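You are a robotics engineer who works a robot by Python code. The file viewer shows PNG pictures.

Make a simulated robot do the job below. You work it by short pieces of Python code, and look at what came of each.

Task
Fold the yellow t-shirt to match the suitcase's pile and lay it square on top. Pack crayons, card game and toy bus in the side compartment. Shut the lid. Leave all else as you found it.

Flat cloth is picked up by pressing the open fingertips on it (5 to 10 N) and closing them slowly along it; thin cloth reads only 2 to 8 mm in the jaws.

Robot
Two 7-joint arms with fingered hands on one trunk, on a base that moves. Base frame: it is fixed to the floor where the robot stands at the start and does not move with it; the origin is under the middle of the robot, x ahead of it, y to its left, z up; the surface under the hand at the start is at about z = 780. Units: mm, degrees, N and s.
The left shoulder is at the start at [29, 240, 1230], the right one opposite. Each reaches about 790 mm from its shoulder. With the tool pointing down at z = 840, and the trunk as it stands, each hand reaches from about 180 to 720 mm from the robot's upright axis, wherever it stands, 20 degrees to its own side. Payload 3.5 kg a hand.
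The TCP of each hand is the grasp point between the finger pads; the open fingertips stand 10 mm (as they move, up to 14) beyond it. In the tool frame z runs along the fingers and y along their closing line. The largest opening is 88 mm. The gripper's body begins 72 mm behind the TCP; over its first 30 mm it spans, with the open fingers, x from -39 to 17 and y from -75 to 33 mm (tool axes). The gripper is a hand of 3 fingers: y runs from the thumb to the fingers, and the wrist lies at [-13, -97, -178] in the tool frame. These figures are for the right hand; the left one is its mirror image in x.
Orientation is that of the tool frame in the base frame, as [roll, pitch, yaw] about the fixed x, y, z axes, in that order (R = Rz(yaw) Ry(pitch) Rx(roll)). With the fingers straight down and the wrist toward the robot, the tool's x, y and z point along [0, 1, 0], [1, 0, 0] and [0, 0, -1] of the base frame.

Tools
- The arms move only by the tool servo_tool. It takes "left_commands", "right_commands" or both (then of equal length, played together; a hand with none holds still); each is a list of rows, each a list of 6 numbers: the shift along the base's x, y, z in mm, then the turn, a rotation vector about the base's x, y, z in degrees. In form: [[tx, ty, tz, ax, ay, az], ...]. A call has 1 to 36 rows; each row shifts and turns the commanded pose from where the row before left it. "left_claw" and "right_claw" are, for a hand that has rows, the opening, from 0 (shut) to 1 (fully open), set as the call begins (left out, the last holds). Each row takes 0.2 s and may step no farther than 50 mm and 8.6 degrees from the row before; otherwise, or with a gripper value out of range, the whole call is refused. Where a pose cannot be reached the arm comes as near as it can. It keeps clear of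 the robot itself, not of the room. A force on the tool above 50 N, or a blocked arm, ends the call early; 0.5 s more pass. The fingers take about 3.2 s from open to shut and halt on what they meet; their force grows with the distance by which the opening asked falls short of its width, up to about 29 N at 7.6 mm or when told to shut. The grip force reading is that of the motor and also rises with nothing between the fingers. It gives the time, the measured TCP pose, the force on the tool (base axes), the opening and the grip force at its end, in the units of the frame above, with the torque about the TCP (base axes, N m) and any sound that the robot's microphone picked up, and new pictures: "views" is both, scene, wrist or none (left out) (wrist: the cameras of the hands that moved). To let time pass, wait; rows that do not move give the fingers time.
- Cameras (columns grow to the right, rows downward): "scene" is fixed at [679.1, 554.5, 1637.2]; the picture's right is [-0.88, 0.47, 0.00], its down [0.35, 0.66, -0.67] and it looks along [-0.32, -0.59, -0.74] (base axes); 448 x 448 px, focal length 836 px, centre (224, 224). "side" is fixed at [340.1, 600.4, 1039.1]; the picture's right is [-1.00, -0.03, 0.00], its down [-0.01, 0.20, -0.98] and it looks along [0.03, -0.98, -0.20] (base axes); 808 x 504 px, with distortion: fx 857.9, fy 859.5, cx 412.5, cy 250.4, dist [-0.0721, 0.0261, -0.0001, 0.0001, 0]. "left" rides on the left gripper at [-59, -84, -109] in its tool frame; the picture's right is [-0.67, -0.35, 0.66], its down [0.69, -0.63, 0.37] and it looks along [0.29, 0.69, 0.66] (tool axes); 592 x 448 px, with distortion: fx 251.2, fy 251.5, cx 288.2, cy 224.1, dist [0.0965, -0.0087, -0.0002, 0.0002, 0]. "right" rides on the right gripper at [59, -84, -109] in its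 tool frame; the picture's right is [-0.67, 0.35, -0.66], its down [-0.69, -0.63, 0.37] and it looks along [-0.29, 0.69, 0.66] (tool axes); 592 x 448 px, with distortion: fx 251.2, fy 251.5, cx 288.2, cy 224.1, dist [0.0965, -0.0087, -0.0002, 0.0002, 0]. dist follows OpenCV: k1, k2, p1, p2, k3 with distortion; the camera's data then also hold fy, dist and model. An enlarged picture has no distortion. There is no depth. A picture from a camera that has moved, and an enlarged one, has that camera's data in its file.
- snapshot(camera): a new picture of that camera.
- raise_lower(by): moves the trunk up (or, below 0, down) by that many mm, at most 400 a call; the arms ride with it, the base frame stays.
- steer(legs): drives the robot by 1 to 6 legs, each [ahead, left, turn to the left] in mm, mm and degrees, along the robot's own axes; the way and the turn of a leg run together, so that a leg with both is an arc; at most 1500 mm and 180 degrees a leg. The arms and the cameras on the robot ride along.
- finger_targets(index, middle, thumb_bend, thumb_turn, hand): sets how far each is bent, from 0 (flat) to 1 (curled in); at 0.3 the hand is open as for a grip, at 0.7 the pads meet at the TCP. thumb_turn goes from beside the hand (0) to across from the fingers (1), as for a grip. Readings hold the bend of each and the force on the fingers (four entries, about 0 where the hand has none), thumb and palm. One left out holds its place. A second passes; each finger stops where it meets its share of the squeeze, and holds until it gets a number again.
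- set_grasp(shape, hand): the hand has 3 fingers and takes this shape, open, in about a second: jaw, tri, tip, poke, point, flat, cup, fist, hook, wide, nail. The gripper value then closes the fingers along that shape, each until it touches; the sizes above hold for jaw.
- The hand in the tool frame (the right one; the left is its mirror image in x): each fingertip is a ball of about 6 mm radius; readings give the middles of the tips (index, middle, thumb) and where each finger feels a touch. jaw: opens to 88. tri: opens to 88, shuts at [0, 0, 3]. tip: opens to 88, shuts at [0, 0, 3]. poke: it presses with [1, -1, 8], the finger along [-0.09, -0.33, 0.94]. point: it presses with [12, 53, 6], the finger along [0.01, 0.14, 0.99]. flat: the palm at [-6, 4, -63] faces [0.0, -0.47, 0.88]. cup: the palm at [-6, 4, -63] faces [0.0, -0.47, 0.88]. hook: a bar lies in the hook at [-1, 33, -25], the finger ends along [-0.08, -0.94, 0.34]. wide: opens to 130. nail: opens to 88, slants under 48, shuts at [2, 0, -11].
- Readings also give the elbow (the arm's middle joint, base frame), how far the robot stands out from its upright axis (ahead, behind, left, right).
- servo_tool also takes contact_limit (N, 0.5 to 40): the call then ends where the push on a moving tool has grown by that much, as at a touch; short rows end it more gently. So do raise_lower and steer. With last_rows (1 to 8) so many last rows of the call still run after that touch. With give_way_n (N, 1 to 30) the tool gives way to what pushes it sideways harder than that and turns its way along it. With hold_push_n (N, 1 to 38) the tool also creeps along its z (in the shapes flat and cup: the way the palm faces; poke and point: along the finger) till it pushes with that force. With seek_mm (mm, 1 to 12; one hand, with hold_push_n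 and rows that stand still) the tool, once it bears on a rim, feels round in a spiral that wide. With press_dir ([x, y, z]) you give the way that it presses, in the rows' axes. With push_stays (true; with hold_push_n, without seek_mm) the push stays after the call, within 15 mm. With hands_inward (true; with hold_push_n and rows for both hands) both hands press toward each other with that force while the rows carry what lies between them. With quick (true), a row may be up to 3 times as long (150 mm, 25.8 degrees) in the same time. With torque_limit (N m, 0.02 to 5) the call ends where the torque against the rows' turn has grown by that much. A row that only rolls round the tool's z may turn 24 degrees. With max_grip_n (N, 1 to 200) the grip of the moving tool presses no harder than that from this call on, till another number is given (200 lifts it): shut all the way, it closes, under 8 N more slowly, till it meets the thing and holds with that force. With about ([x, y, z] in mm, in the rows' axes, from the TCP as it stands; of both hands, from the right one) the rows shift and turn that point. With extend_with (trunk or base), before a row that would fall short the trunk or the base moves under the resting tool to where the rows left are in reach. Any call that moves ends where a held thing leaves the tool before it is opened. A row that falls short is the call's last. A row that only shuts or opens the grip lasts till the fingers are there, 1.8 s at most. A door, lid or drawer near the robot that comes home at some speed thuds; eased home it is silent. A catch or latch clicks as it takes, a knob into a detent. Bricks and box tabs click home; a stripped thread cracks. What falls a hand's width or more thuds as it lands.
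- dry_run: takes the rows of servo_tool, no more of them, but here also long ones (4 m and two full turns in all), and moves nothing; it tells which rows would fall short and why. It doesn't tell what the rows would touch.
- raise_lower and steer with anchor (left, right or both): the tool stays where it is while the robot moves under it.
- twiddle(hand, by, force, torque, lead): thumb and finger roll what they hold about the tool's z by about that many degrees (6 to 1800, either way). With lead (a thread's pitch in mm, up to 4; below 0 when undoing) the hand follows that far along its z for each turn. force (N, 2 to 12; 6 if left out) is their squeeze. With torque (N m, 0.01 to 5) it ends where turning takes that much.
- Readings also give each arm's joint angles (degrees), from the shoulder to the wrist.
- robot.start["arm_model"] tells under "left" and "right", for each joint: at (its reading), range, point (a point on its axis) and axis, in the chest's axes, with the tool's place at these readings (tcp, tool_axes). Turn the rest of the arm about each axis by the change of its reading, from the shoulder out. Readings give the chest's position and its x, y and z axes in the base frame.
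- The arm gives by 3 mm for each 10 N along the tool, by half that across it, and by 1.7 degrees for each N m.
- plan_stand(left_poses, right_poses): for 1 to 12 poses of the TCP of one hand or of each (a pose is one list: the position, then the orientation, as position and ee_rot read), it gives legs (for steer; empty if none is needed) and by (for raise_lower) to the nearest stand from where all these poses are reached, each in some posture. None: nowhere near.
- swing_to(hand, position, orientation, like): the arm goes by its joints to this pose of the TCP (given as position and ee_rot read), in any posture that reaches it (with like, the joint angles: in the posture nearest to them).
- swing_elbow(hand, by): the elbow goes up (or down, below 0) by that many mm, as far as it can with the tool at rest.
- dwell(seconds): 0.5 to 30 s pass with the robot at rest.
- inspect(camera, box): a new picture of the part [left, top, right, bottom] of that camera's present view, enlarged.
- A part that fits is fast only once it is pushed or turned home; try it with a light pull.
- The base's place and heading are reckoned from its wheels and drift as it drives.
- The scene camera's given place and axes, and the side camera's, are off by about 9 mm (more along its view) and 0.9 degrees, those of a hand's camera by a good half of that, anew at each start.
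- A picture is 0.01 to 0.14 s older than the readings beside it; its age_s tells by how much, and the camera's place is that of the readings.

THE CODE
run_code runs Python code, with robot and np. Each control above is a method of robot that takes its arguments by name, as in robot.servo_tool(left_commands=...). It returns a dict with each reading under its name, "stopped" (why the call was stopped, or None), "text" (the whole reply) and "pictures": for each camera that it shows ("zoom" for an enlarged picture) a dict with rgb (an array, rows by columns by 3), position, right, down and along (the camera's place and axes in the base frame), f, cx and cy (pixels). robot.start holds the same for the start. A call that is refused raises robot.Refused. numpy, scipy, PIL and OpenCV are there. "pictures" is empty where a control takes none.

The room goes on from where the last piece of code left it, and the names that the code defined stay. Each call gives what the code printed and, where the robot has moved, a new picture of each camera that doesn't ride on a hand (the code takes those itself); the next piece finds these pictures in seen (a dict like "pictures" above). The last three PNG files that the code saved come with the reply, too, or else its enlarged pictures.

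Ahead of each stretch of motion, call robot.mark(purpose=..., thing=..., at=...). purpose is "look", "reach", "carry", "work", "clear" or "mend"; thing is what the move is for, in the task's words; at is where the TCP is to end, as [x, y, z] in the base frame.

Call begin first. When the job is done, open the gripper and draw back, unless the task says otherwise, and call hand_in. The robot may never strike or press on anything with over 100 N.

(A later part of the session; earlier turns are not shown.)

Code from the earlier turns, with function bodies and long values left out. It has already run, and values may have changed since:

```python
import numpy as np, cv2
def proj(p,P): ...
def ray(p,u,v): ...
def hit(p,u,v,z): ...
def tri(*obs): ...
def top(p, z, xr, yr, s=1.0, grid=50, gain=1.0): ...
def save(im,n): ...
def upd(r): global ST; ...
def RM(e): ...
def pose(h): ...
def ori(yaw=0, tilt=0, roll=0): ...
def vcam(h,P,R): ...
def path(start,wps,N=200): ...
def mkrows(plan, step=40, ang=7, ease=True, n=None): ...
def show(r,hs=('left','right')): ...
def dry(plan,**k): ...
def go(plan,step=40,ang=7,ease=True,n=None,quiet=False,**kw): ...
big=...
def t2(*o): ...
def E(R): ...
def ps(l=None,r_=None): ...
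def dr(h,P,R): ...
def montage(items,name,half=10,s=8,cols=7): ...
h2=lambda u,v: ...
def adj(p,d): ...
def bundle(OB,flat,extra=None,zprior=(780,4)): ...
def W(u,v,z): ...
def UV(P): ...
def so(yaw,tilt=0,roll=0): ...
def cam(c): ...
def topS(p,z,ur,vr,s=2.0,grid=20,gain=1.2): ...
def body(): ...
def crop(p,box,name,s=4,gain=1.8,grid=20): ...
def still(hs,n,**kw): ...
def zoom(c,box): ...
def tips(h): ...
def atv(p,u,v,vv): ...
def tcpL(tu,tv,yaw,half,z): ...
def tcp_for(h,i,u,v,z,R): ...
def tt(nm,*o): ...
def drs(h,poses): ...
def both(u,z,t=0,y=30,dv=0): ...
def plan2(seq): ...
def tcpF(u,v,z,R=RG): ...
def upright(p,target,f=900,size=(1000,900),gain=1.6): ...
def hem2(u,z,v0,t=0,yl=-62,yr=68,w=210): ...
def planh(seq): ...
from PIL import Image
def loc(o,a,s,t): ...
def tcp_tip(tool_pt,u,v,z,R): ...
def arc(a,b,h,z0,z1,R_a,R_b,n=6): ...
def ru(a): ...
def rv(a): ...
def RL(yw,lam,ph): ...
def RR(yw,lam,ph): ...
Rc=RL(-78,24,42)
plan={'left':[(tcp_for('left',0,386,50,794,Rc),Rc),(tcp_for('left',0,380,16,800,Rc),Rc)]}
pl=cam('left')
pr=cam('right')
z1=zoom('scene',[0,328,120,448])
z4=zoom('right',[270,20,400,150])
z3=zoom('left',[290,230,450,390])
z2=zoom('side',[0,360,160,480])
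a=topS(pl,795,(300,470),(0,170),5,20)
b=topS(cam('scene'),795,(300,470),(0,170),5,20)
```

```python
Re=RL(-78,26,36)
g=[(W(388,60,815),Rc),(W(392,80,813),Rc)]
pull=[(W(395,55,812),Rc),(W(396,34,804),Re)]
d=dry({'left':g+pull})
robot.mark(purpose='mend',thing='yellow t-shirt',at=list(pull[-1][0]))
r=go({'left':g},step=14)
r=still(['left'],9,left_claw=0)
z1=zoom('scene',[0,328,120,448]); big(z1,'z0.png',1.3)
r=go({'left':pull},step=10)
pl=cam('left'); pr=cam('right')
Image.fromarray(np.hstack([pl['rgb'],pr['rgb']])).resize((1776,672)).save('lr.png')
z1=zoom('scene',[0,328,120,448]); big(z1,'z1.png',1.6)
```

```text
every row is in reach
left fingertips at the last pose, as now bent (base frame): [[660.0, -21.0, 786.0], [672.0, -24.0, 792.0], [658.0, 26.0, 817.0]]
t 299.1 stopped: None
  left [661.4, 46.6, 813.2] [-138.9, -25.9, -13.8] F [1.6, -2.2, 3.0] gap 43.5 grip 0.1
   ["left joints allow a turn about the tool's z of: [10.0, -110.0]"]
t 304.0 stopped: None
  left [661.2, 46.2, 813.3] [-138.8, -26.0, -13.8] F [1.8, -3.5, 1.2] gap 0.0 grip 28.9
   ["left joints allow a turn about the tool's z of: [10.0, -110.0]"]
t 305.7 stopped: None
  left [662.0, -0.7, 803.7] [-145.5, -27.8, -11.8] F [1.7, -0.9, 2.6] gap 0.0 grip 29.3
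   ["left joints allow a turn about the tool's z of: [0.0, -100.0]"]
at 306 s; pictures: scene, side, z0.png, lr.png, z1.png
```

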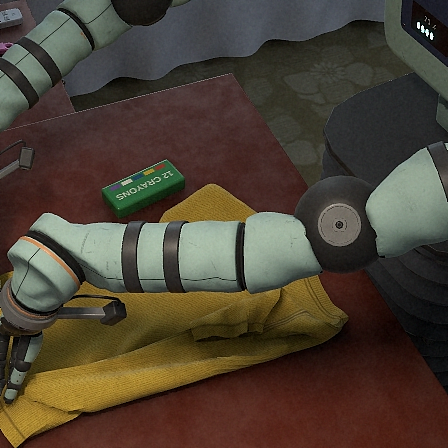

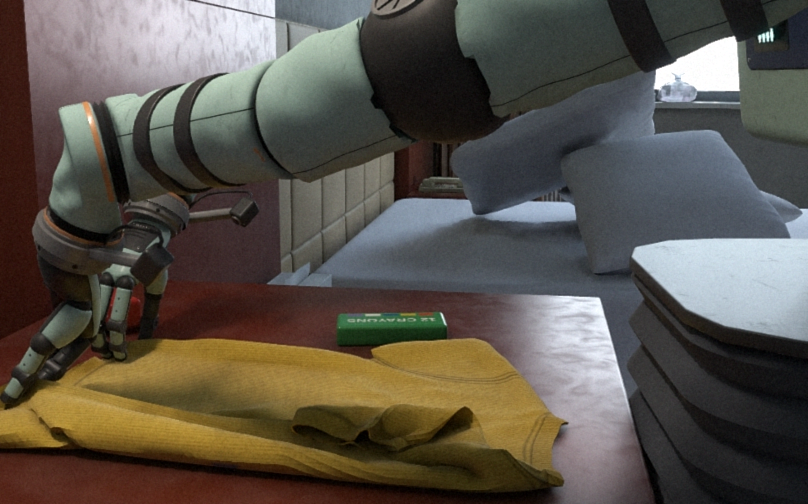

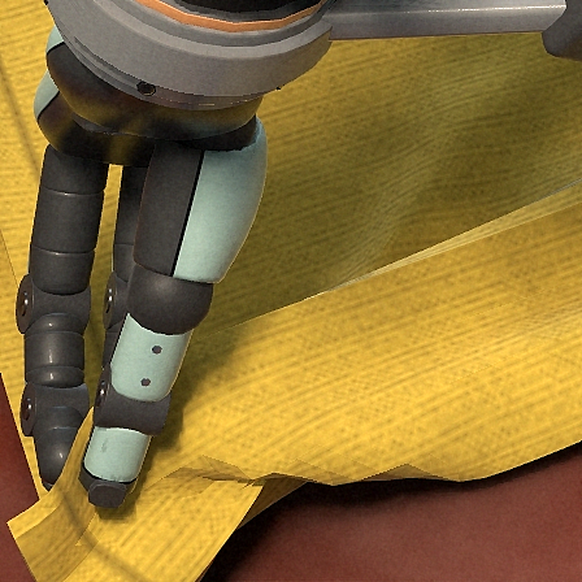

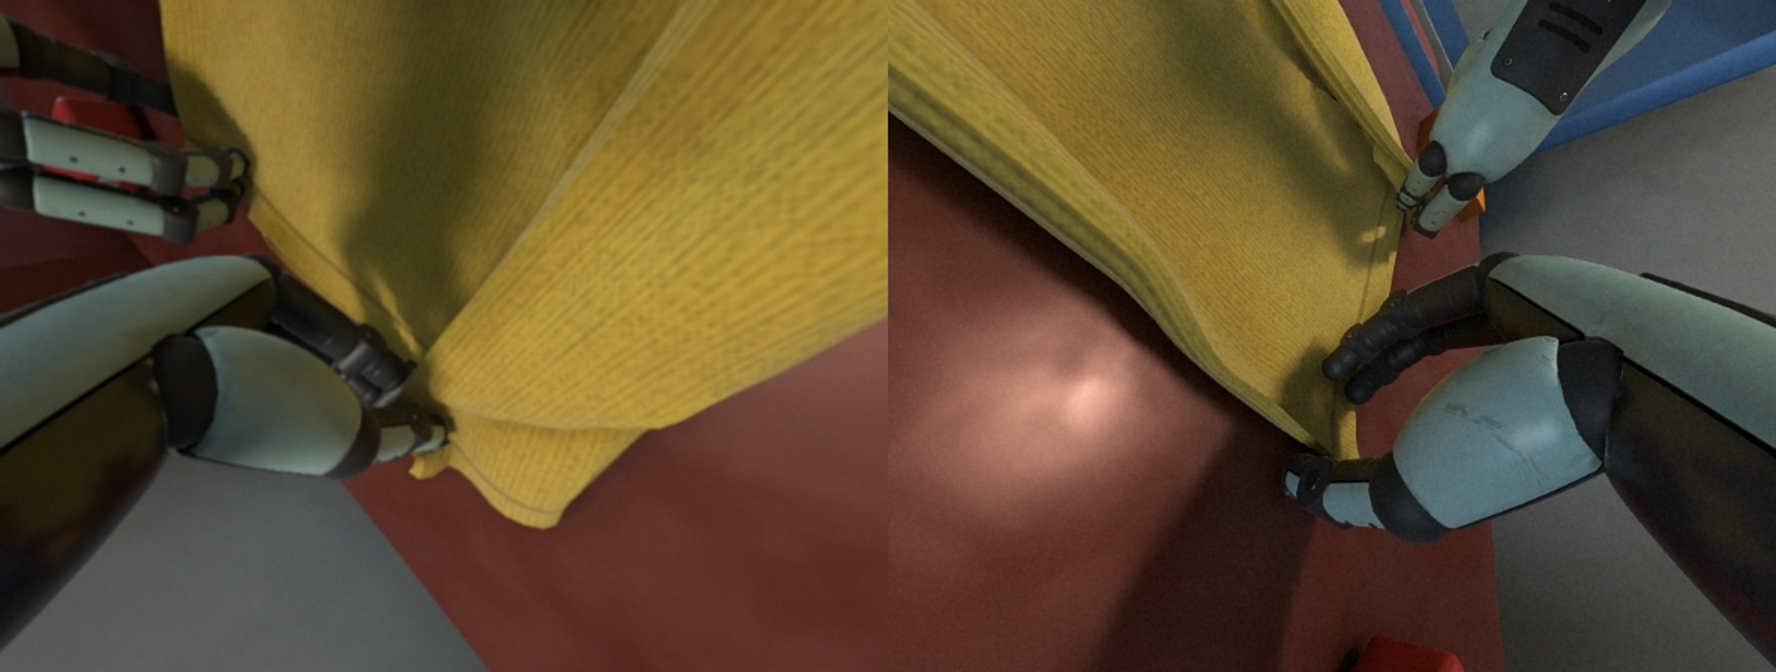

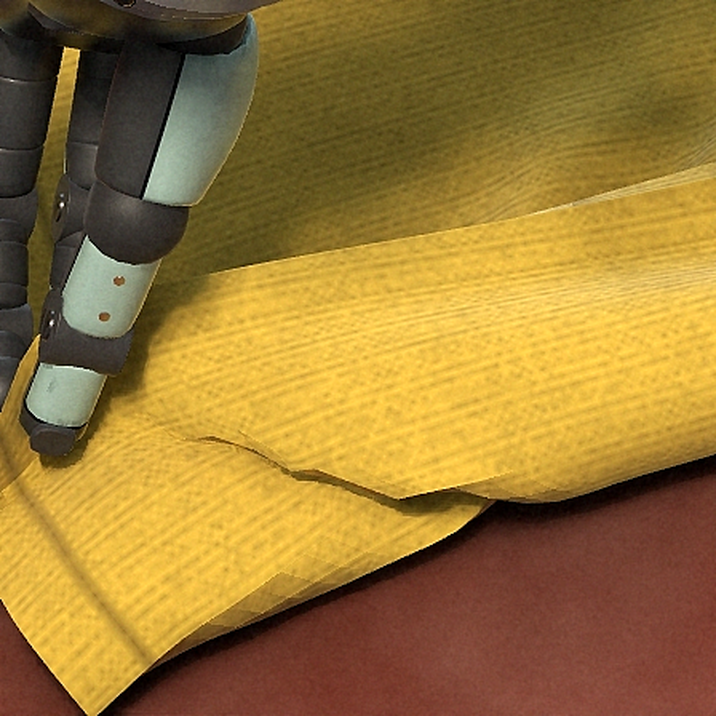

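```python
p=cam('scene')
Image.fromarray(topS(p,787,(-60,460),(-230,160),2.2,20)).save('top.png')
a=topS(pl,788,(280,470),(-40,170),4.5,20)
Image.fromarray(a).save('t2.png')
z2=zoom('side',[0,350,240,490]); big(z2,'z2.png',1.4)
```

```text
at 306 s; pictures: top.png, t2.png, z2.png
```

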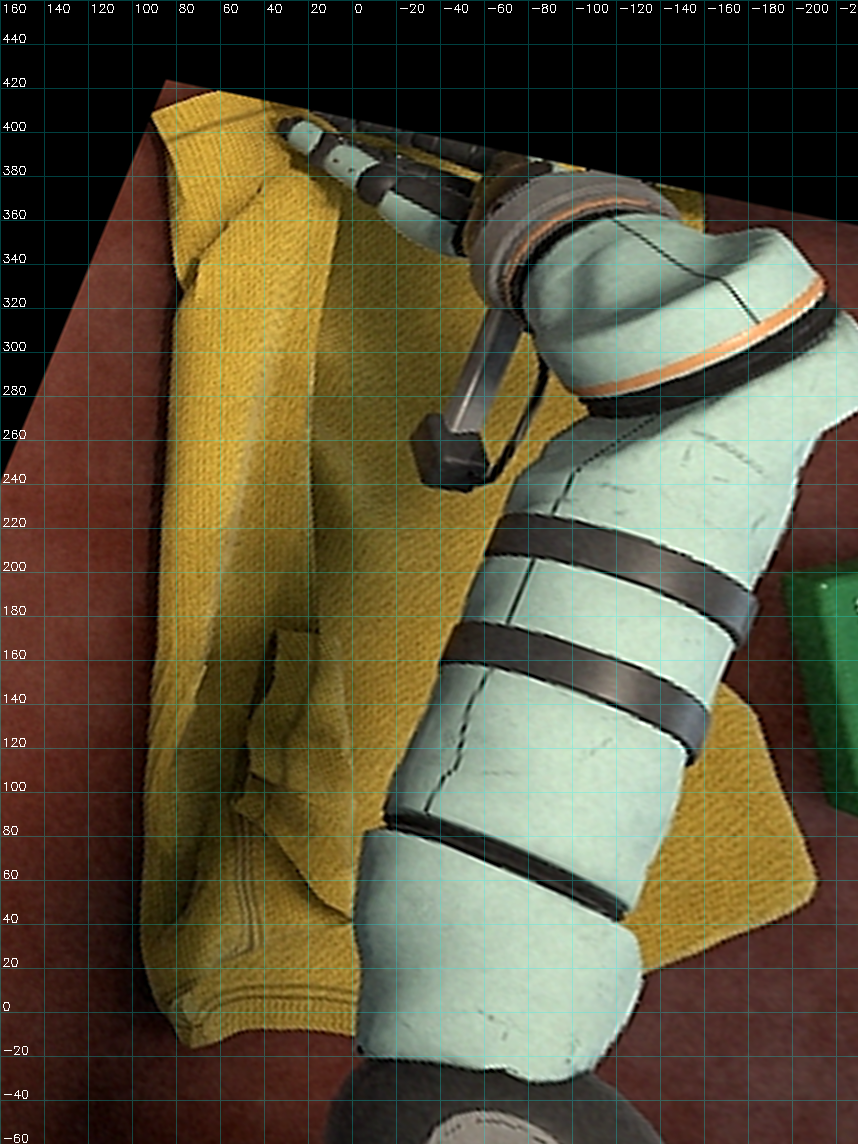

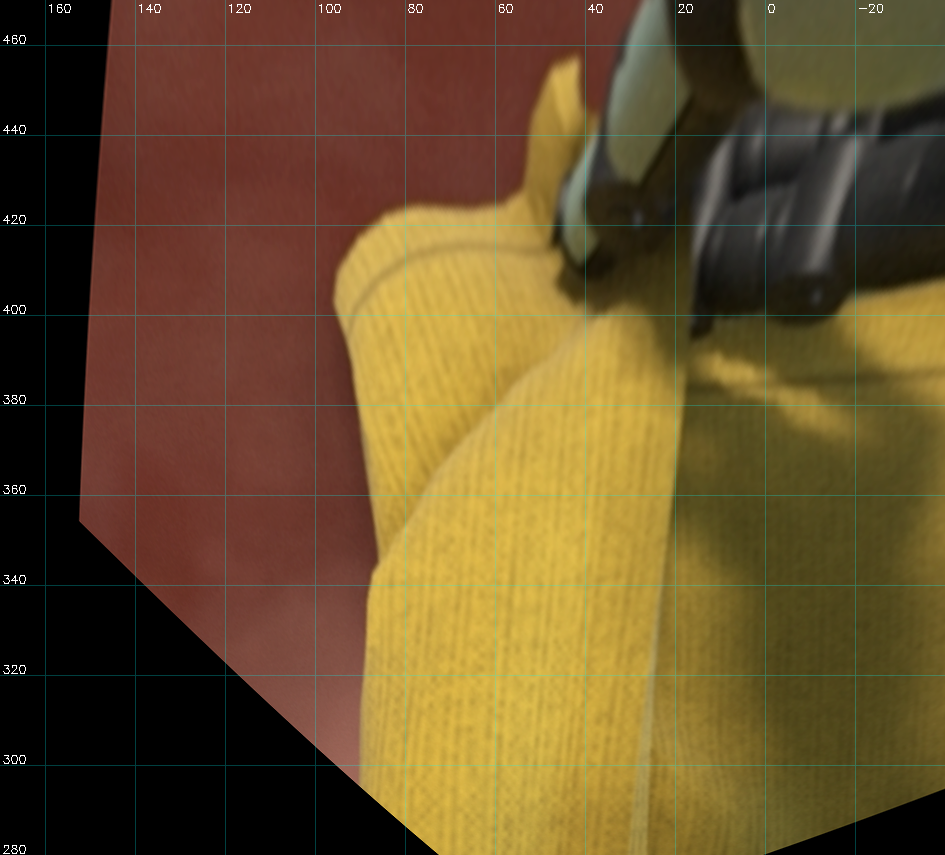

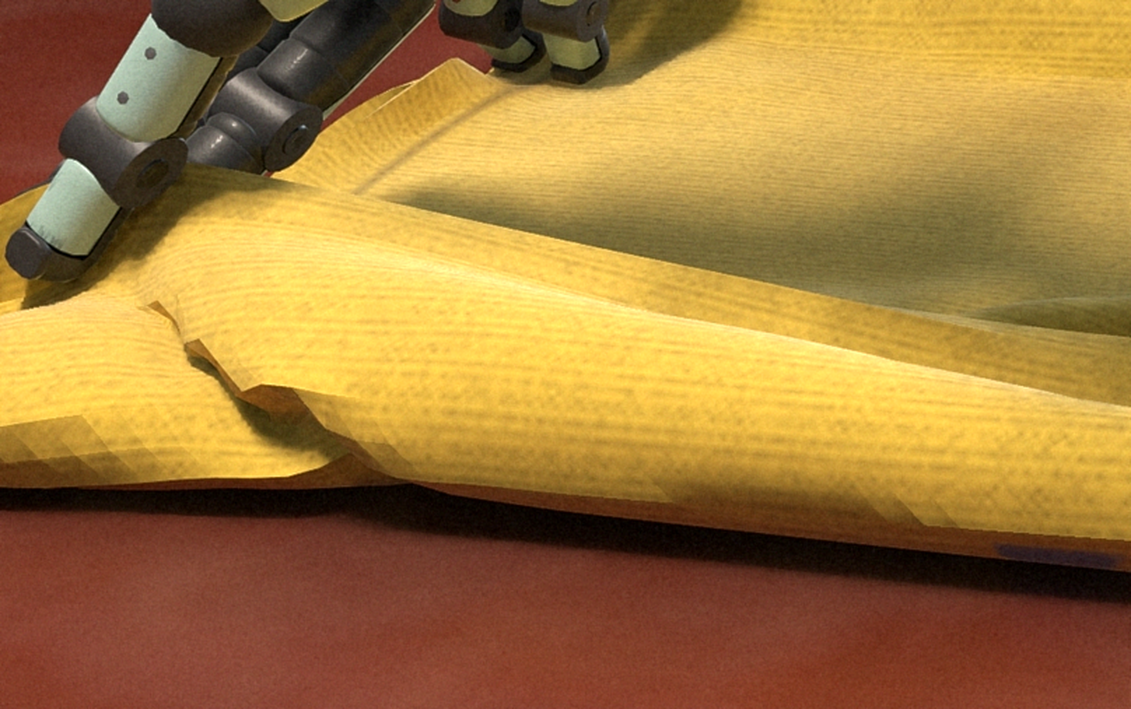

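```python
Rf=so(-80,0)
plan={'left':[(W(390,24,822),RL(-78,24,30)),(W(340,10,865),RL(-78,14,14)),(W(170,-100,865),so(-80,0)),(W(80,-168,845),Rf),(W(74,-177,800),Rf)]}
d=dry(plan)
robot.mark(purpose='reach',thing='yellow t-shirt',at=list(W(74,-177,793)))
r=robot.servo_tool(left_commands=[[0,0,1.5,0,0,0]]*5,left_claw=0.38); upd(r)
r=go(plan)
p=cam('scene')
Image.fromarray(topS(p,787,(-60,460),(-260,160),2.2,20)).save('top.png')
pl=cam('left'); pr=cam('right')
Image.fromarray(np.hstack([pl['rgb'],pr['rgb']])).resize((1776,672)).save('lr.png')
```

```text
every row is in reach
left fingertips at the last pose, as now bent (base frame): [[311.0, -177.0, 796.0], [325.0, -175.0, 798.0], [315.0, -167.0, 797.0]]
t 312.4 stopped: None
  left [317.5, -174.9, 798.4] [-179.9, -0.1, 3.8] F [1.3, -1.3, 2.4] gap 34.6 grip 0.0
   ["left joints allow a turn about the tool's z of: [80.0, -50.0]"]
at 312 s; pictures: scene, side, top.png, lr.png
```

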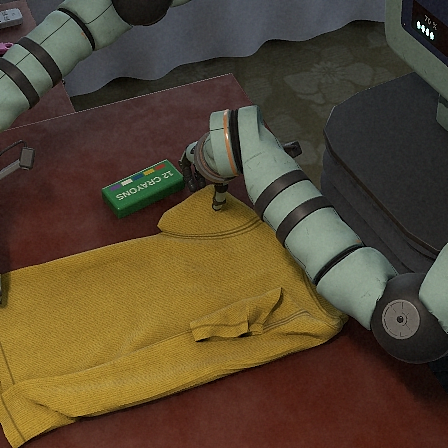

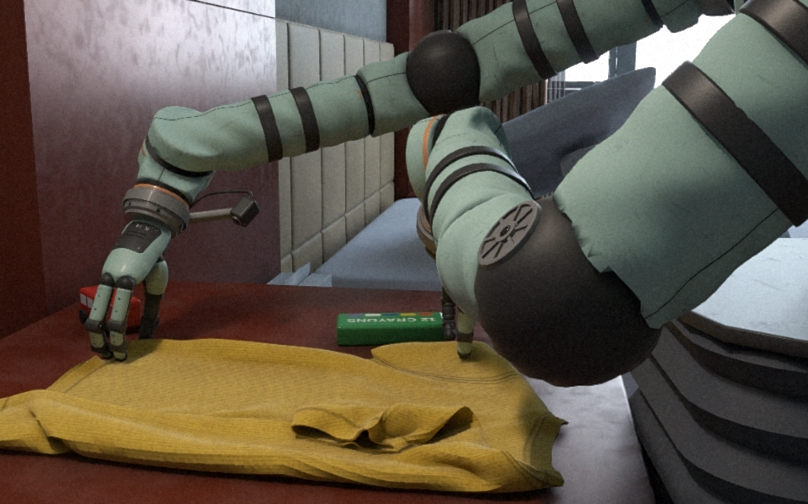

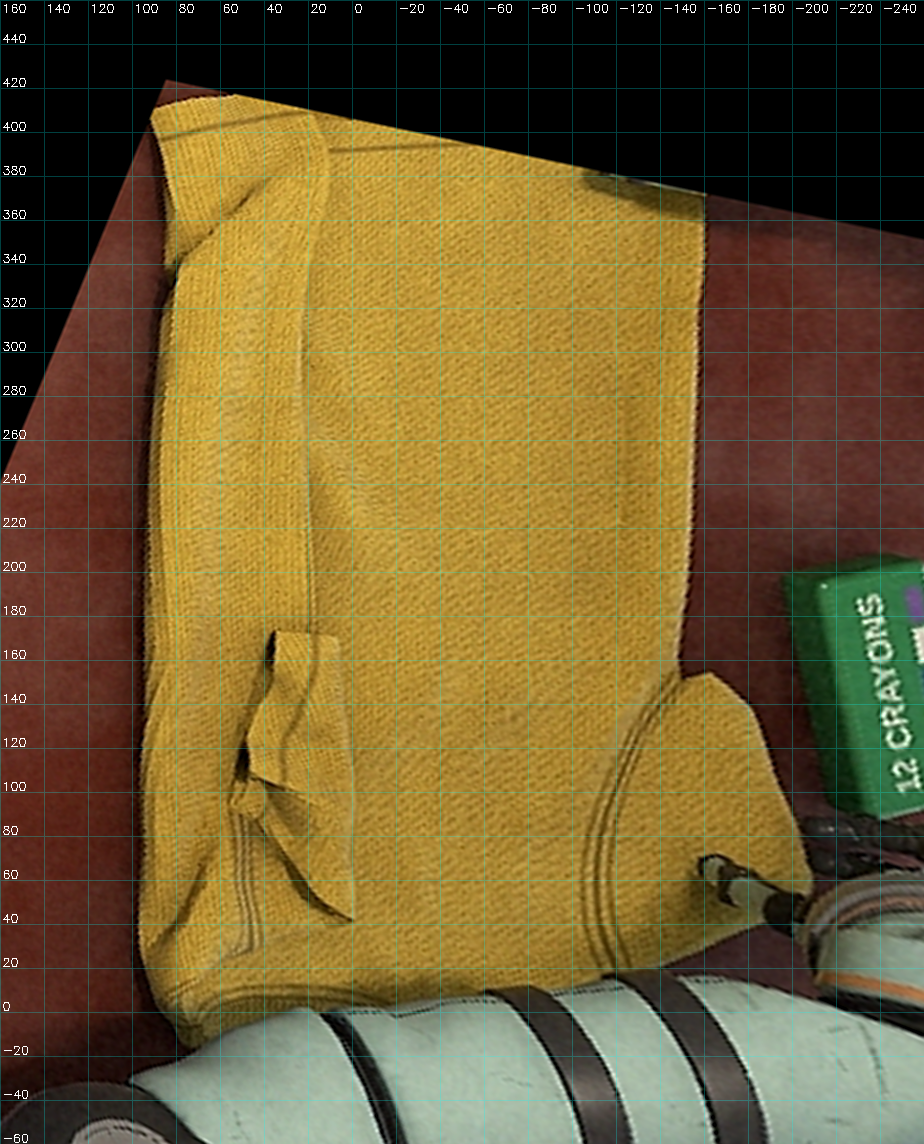

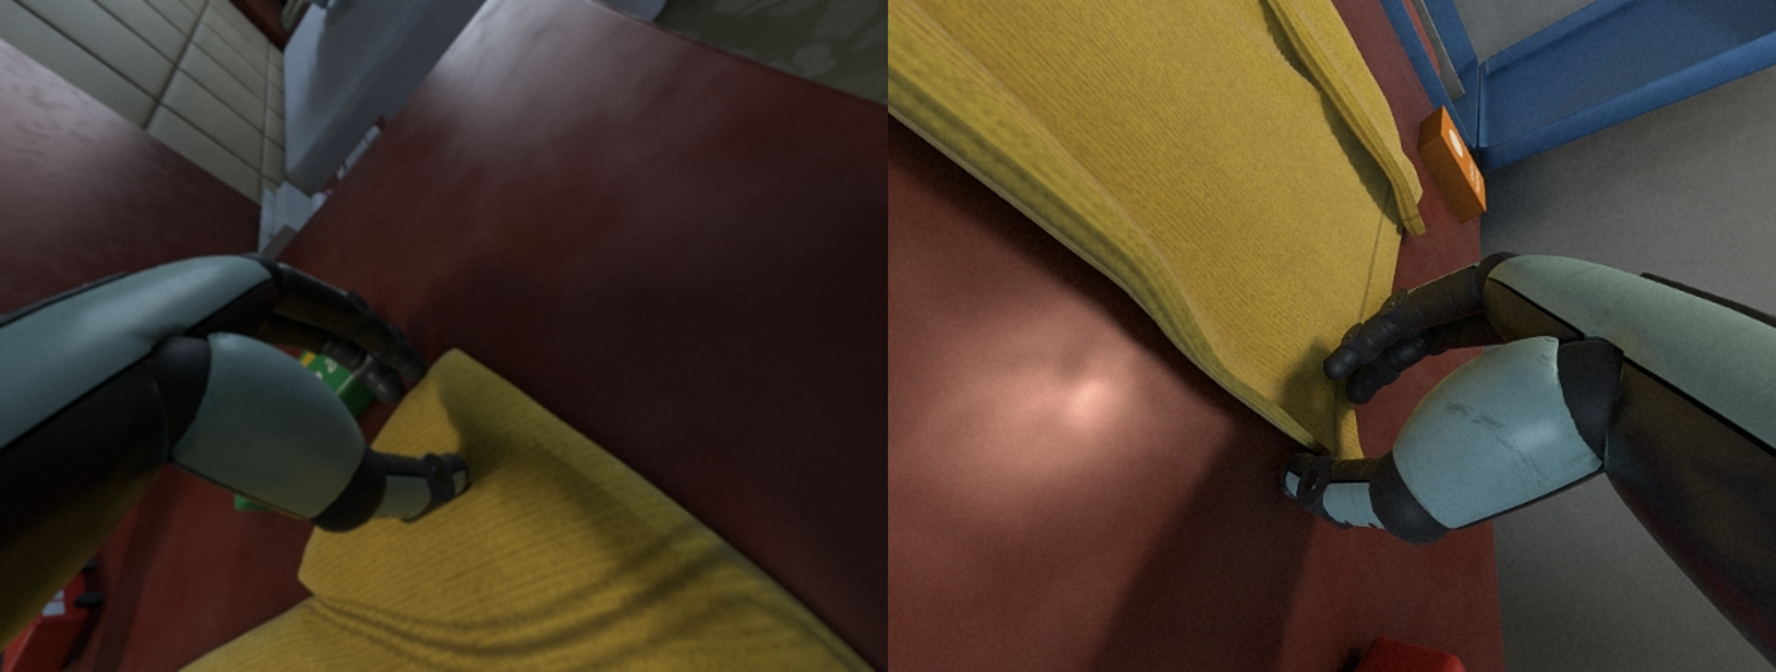

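```python
r=go({'left':[(W(74,-170,798),Rf)]},n=2)
r=still(['left','right'],5,hold_push_n=7)
r=still(['left','right'],9,hold_push_n=7,left_claw=0,right_claw=0)
p=cam('scene')
Image.fromarray(topS(p,787,(-60,460),(-260,160),2.2,20)).save('top.png')
pl=cam('left'); pr=cam('right')
Image.fromarray(np.hstack([pl['rgb'],pr['rgb']])).resize((1776,672)).save('lr.png')
print(UV(pose('left')[0]),UV(pose('right')[0]))
```

```text
t 313.2 stopped: None
  left [317.8, -166.3, 798.5] [-179.9, -0.1, 3.3] F [0.2, -1.2, 0.6] gap 34.6 grip 0.0
   ["left joints allow a turn about the tool's z of: [90.0, -60.0]"]
t 314.8 stopped: None
  left [317.6, -166.2, 791.5] [-179.8, -0.1, 3.3] F [0.6, -0.4, 3.2] gap 34.6 grip 0.0
  right [632.9, -165.7, 790.6] [179.0, 5.8, 165.6] F [0.1, 0.2, 5.8] gap 35.1 grip 0.1
   ["left joints allow a turn about the tool's z of: [90.0, -60.0]", "right joints allow a turn about the tool's z of: [30.0, -10.0]"]
t 318.7 stopped: None
  left [317.6, -167.0, 790.9] [-179.9, -0.1, 3.3] F [1.1, -0.6, 8.6] gap 0.0 grip 29.0
  right [632.8, -166.2, 792.1] [179.3, 5.9, 165.6] F [-1.0, -0.3, 6.6] gap 0.0 grip 29.1
   ["left joints allow a turn about the tool's z of: [90.0, -60.0]", "right joints allow a turn about the tool's z of: [30.0, -10.0]"]
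[  74. -170.] [ 387.1 -133.8]
at 320 s; pictures: scene, side, top.png, lr.png
```

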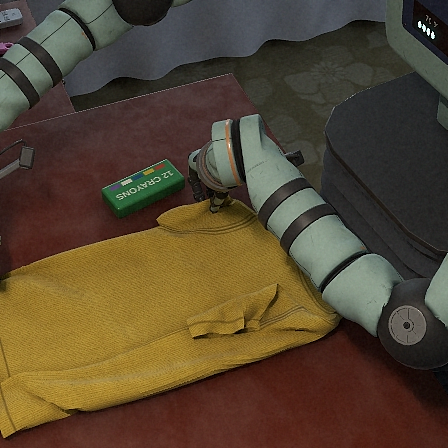

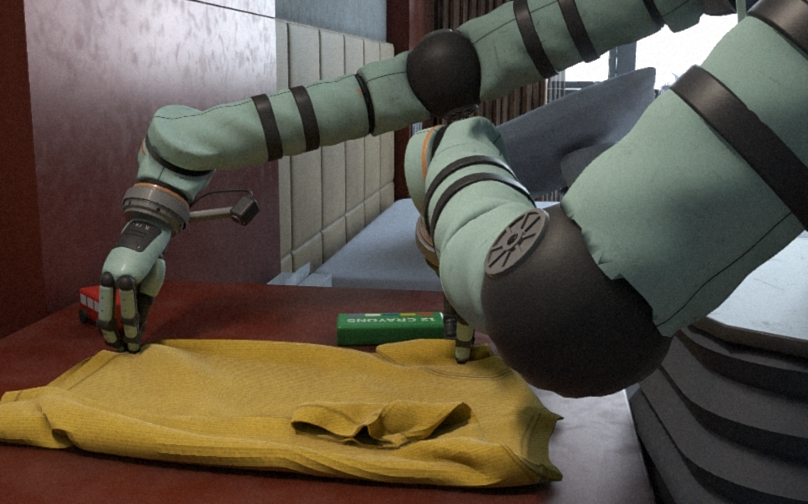

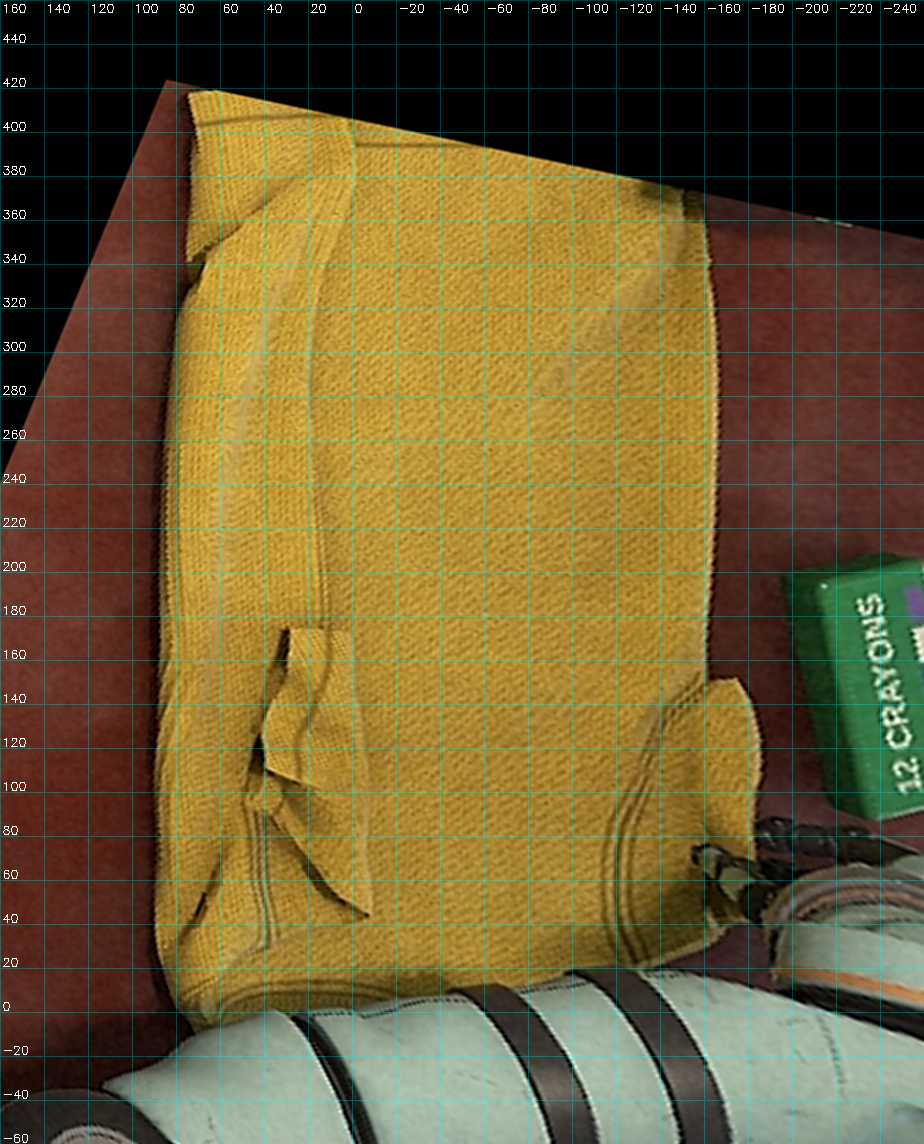

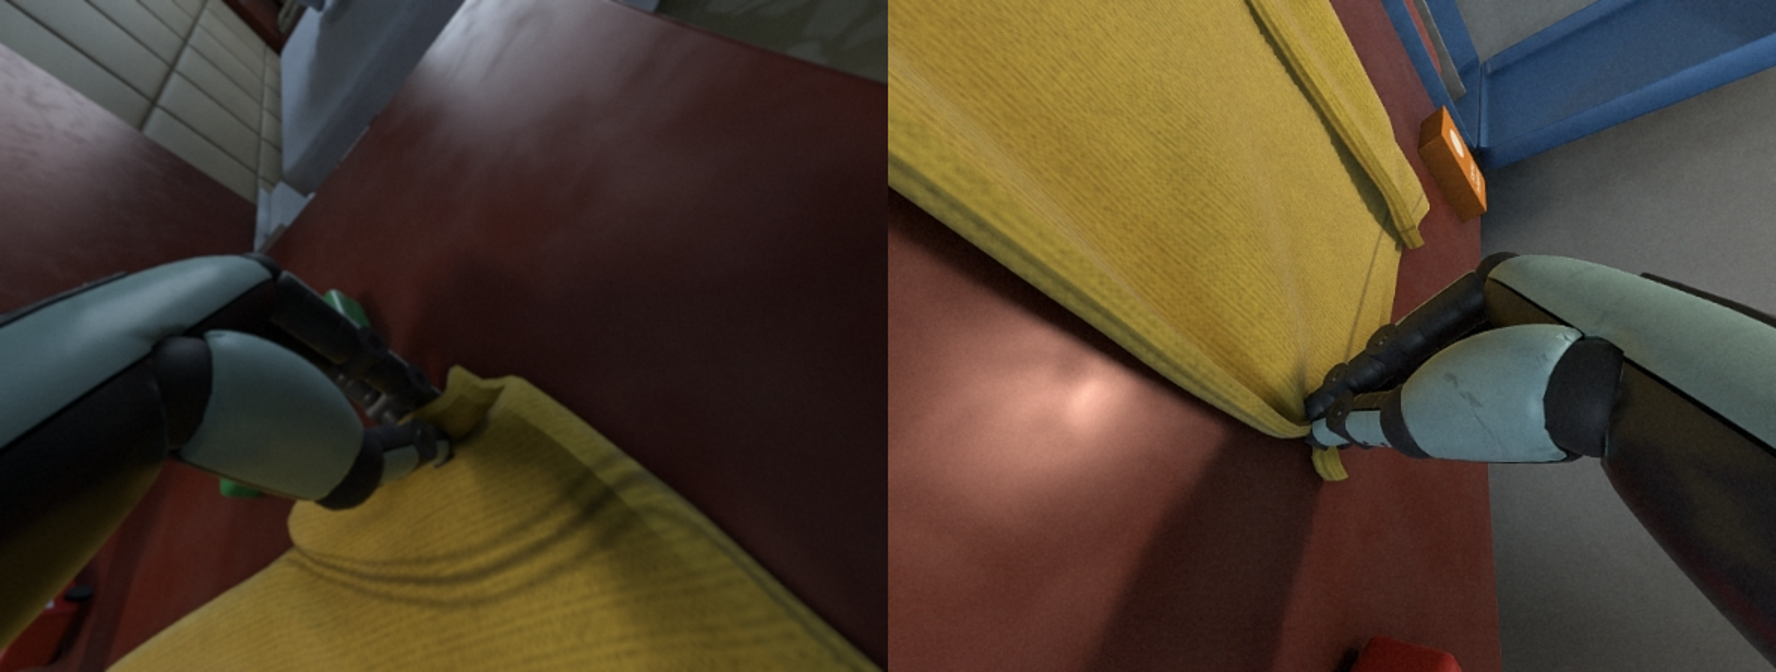

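```python
Rg=RR(82,25,48); Rk=so(-82,36)
plan={'right':[(W(387,-120,820),RR(82,12,15)),(W(387,-102,843),RR(82,21,36)),(W(388,-93,828),Rg),(W(388,-85,816),Rg),(W(388,-76,808),Rg)],
      'left':[(W(74,-142,845),so(-80,10)),(W(75,-98,884),so(-81,26)),(W(76,-70,860),Rk),(W(77,-52,834),Rk),(W(77,-40,818),Rk)]}
d=dry(plan)
robot.mark(purpose='work',thing='yellow t-shirt',at=list(plan['right'][-1][0]))
if 'every row' in d['text']:
    r=go(plan,step=16,ang=6)
    p=cam('scene')
    Image.fromarray(topS(p,787,(-60,460),(-260,160),2.2,20)).save('top.png')
    pl=cam('left'); pr=cam('right')
    Image.fromarray(np.hstack([pl['rgb'],pr['rgb']])).resize((1776,672)).save('lr.png')
    a=topS(pl,787,(-50,480),(-180,120),1.8,20)
    b=topS(pr,787,(-50,480),(-180,120),1.8,20)
    Image.fromarray(np.hstack([a,b])).save('t2.png')
```

```text
every row is in reach
left fingertips at the last pose, as now bent (base frame): [[331.0, -39.0, 813.0], [345.0, -40.0, 813.0], [335.0, -29.0, 807.0]]
right fingertips at the last pose, as now bent (base frame): [[636.0, -111.0, 801.0], [649.0, -111.0, 806.0], [641.0, -113.0, 806.0]]
t 324.3 stopped: None
  right [640.0, -110.0, 805.5] [-130.9, 22.7, -172.8] F [2.0, 1.2, -0.1] gap 0.0 grip 2.7
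  left [335.5, -38.2, 815.5] [144.0, 0.2, 1.7] F [0.6, -0.4, 0.7] gap 0.0 grip 28.9
   ["left joints allow a turn about the tool's z of: [340.0, -80.0]", "right joints allow a turn about the tool's z of: [110.0, -10.0]"]
at 324 s; pictures: scene, side, top.png, lr.png, t2.png
```

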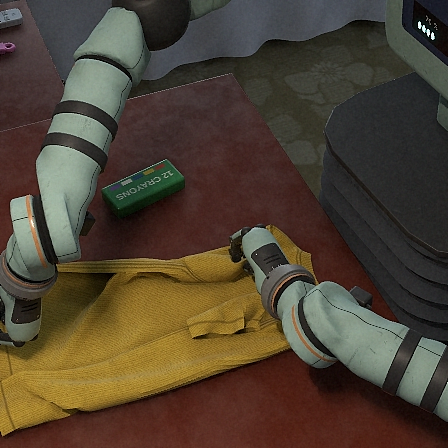

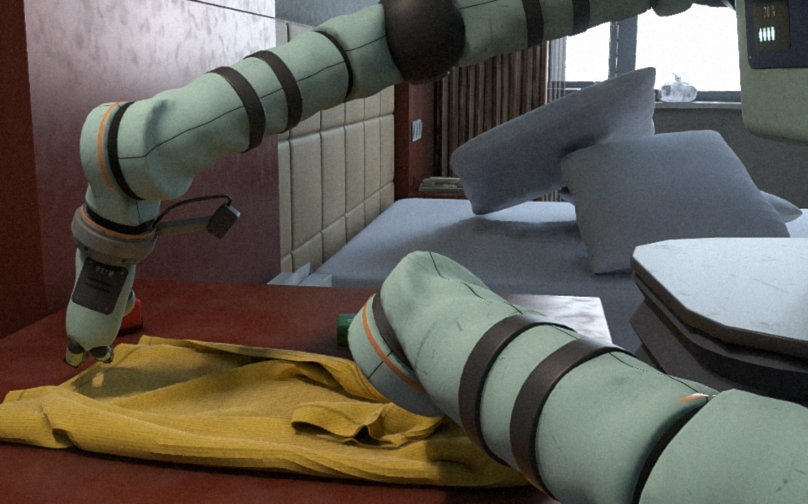

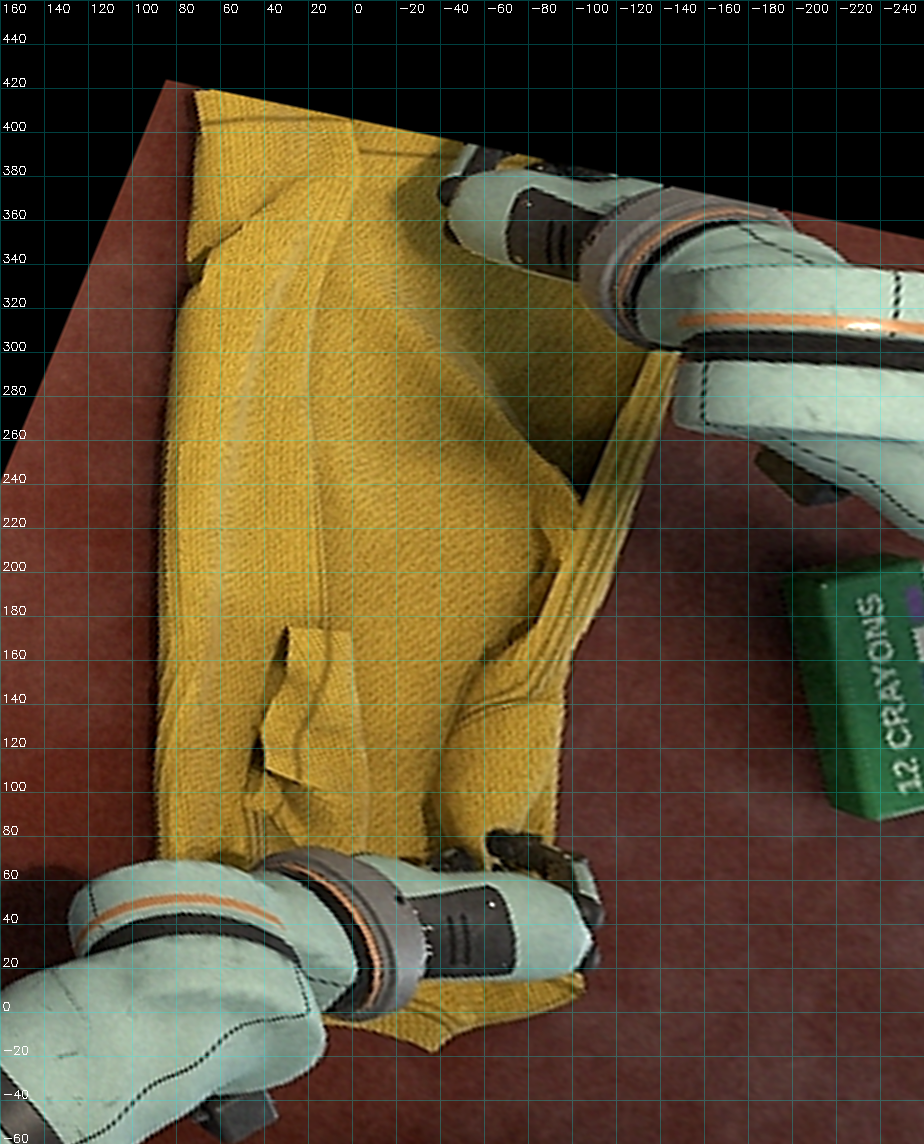

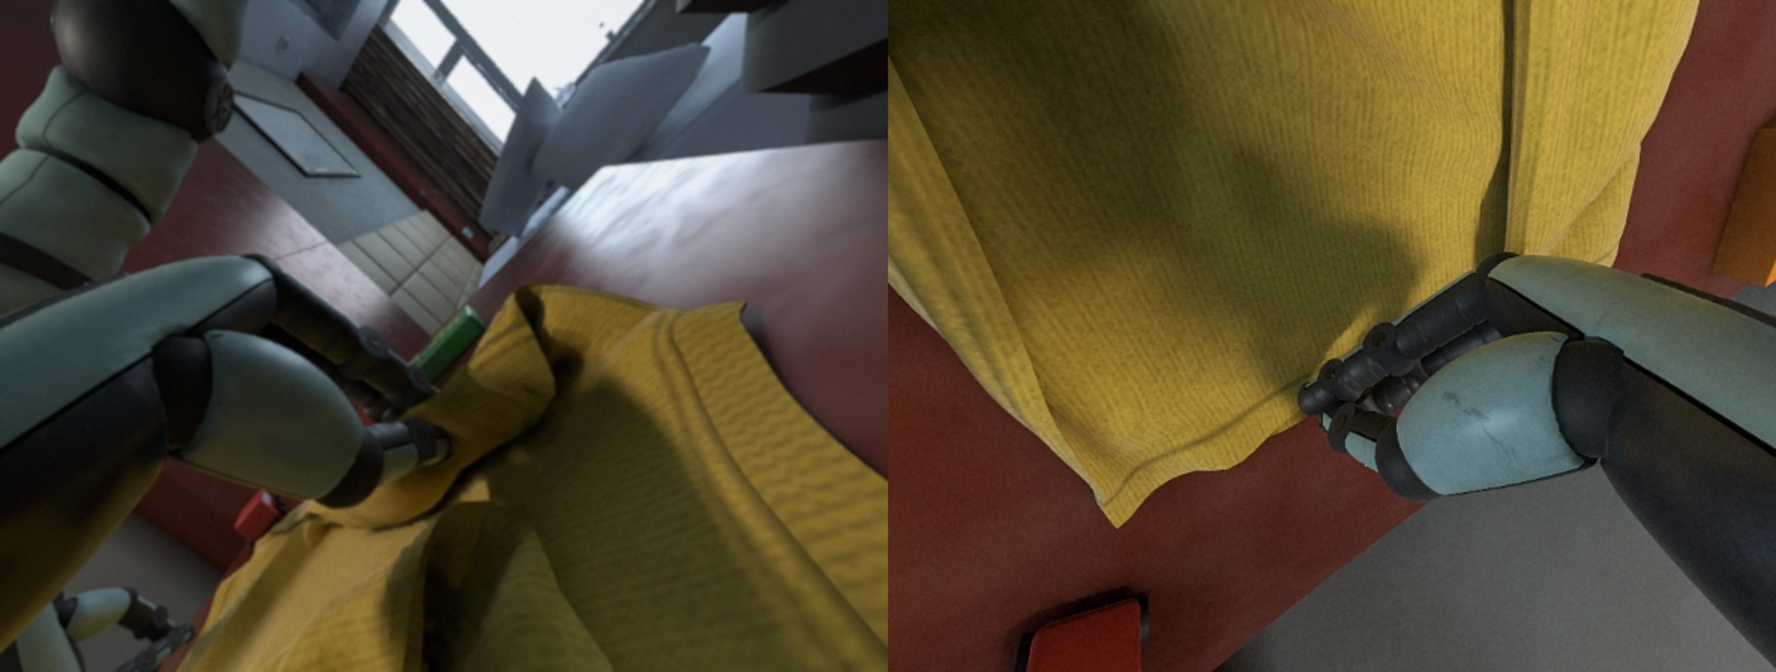

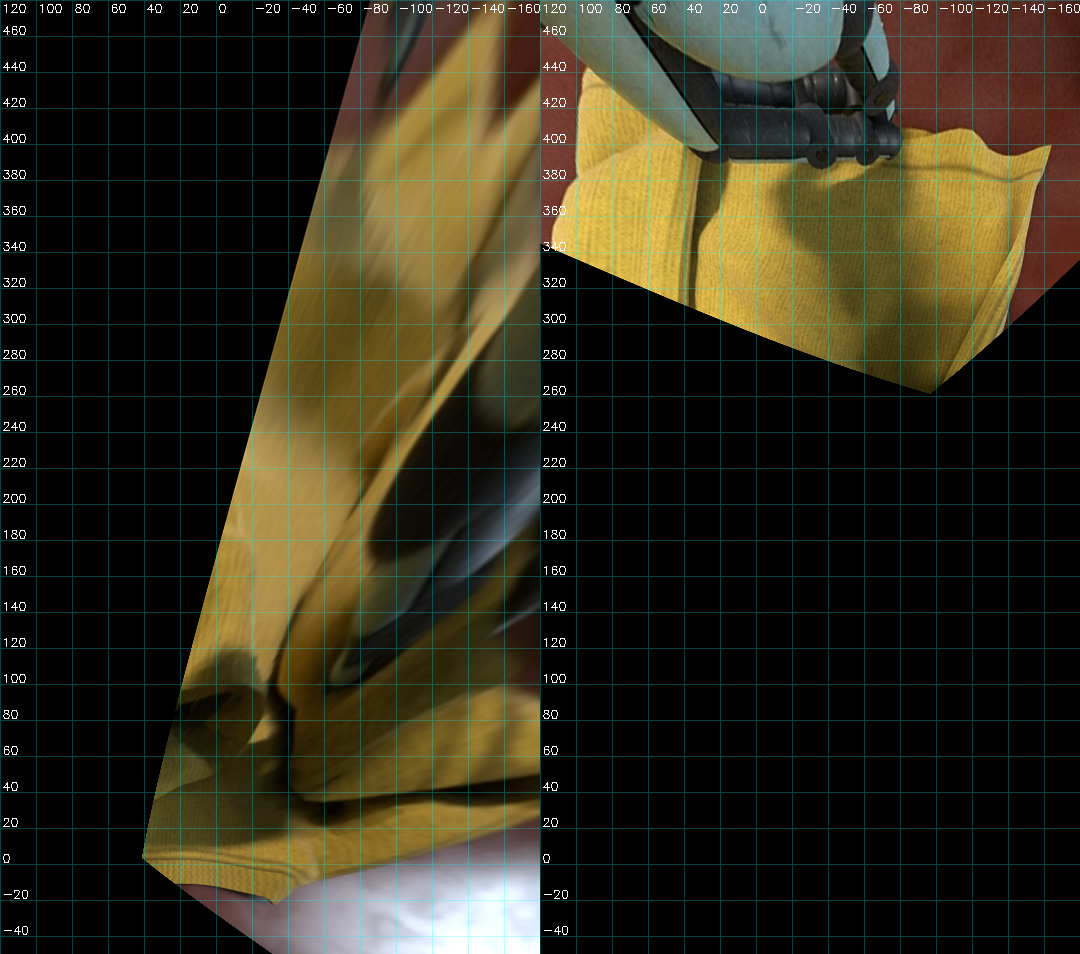

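```python
body()
z2=zoom('side',[90,310,370,410]); big(z2,'z2.png',1.6)
z4=zoom('right',[0,60,220,380]); big(z4,'z4.png',1.8)
z1=zoom('scene',[0,215,200,315]); big(z1,'z1.png',2.6)
print(z2['rgb'].shape,z4['rgb'].shape,z1['rgb'].shape)
```

```text
chest [11.9, 0.6, 1160.0] [[0.992, 0.0, -0.13], [0.0, 1.0, -0.0], [0.13, 0.0, 0.992]] elb [175.0, 379.0, 916.0] [359.0, -222.0, 1084.0] travel [-236.0, 218.0] out [660.0, 230.0, 450.0, 310.0] base [4.1, -0.2, -0.2]
 q [26.3, 34.2, -49.3, 108.3, 102.1, -41.1, -48.7] [81.5, 17.5, -84.5, 46.7, 80.9, -74.3, -17.3]
(507, 808, 3) (450, 592, 3) (448, 448, 3)
at 324 s; pictures: z2.png, z4.png, z1.png
```

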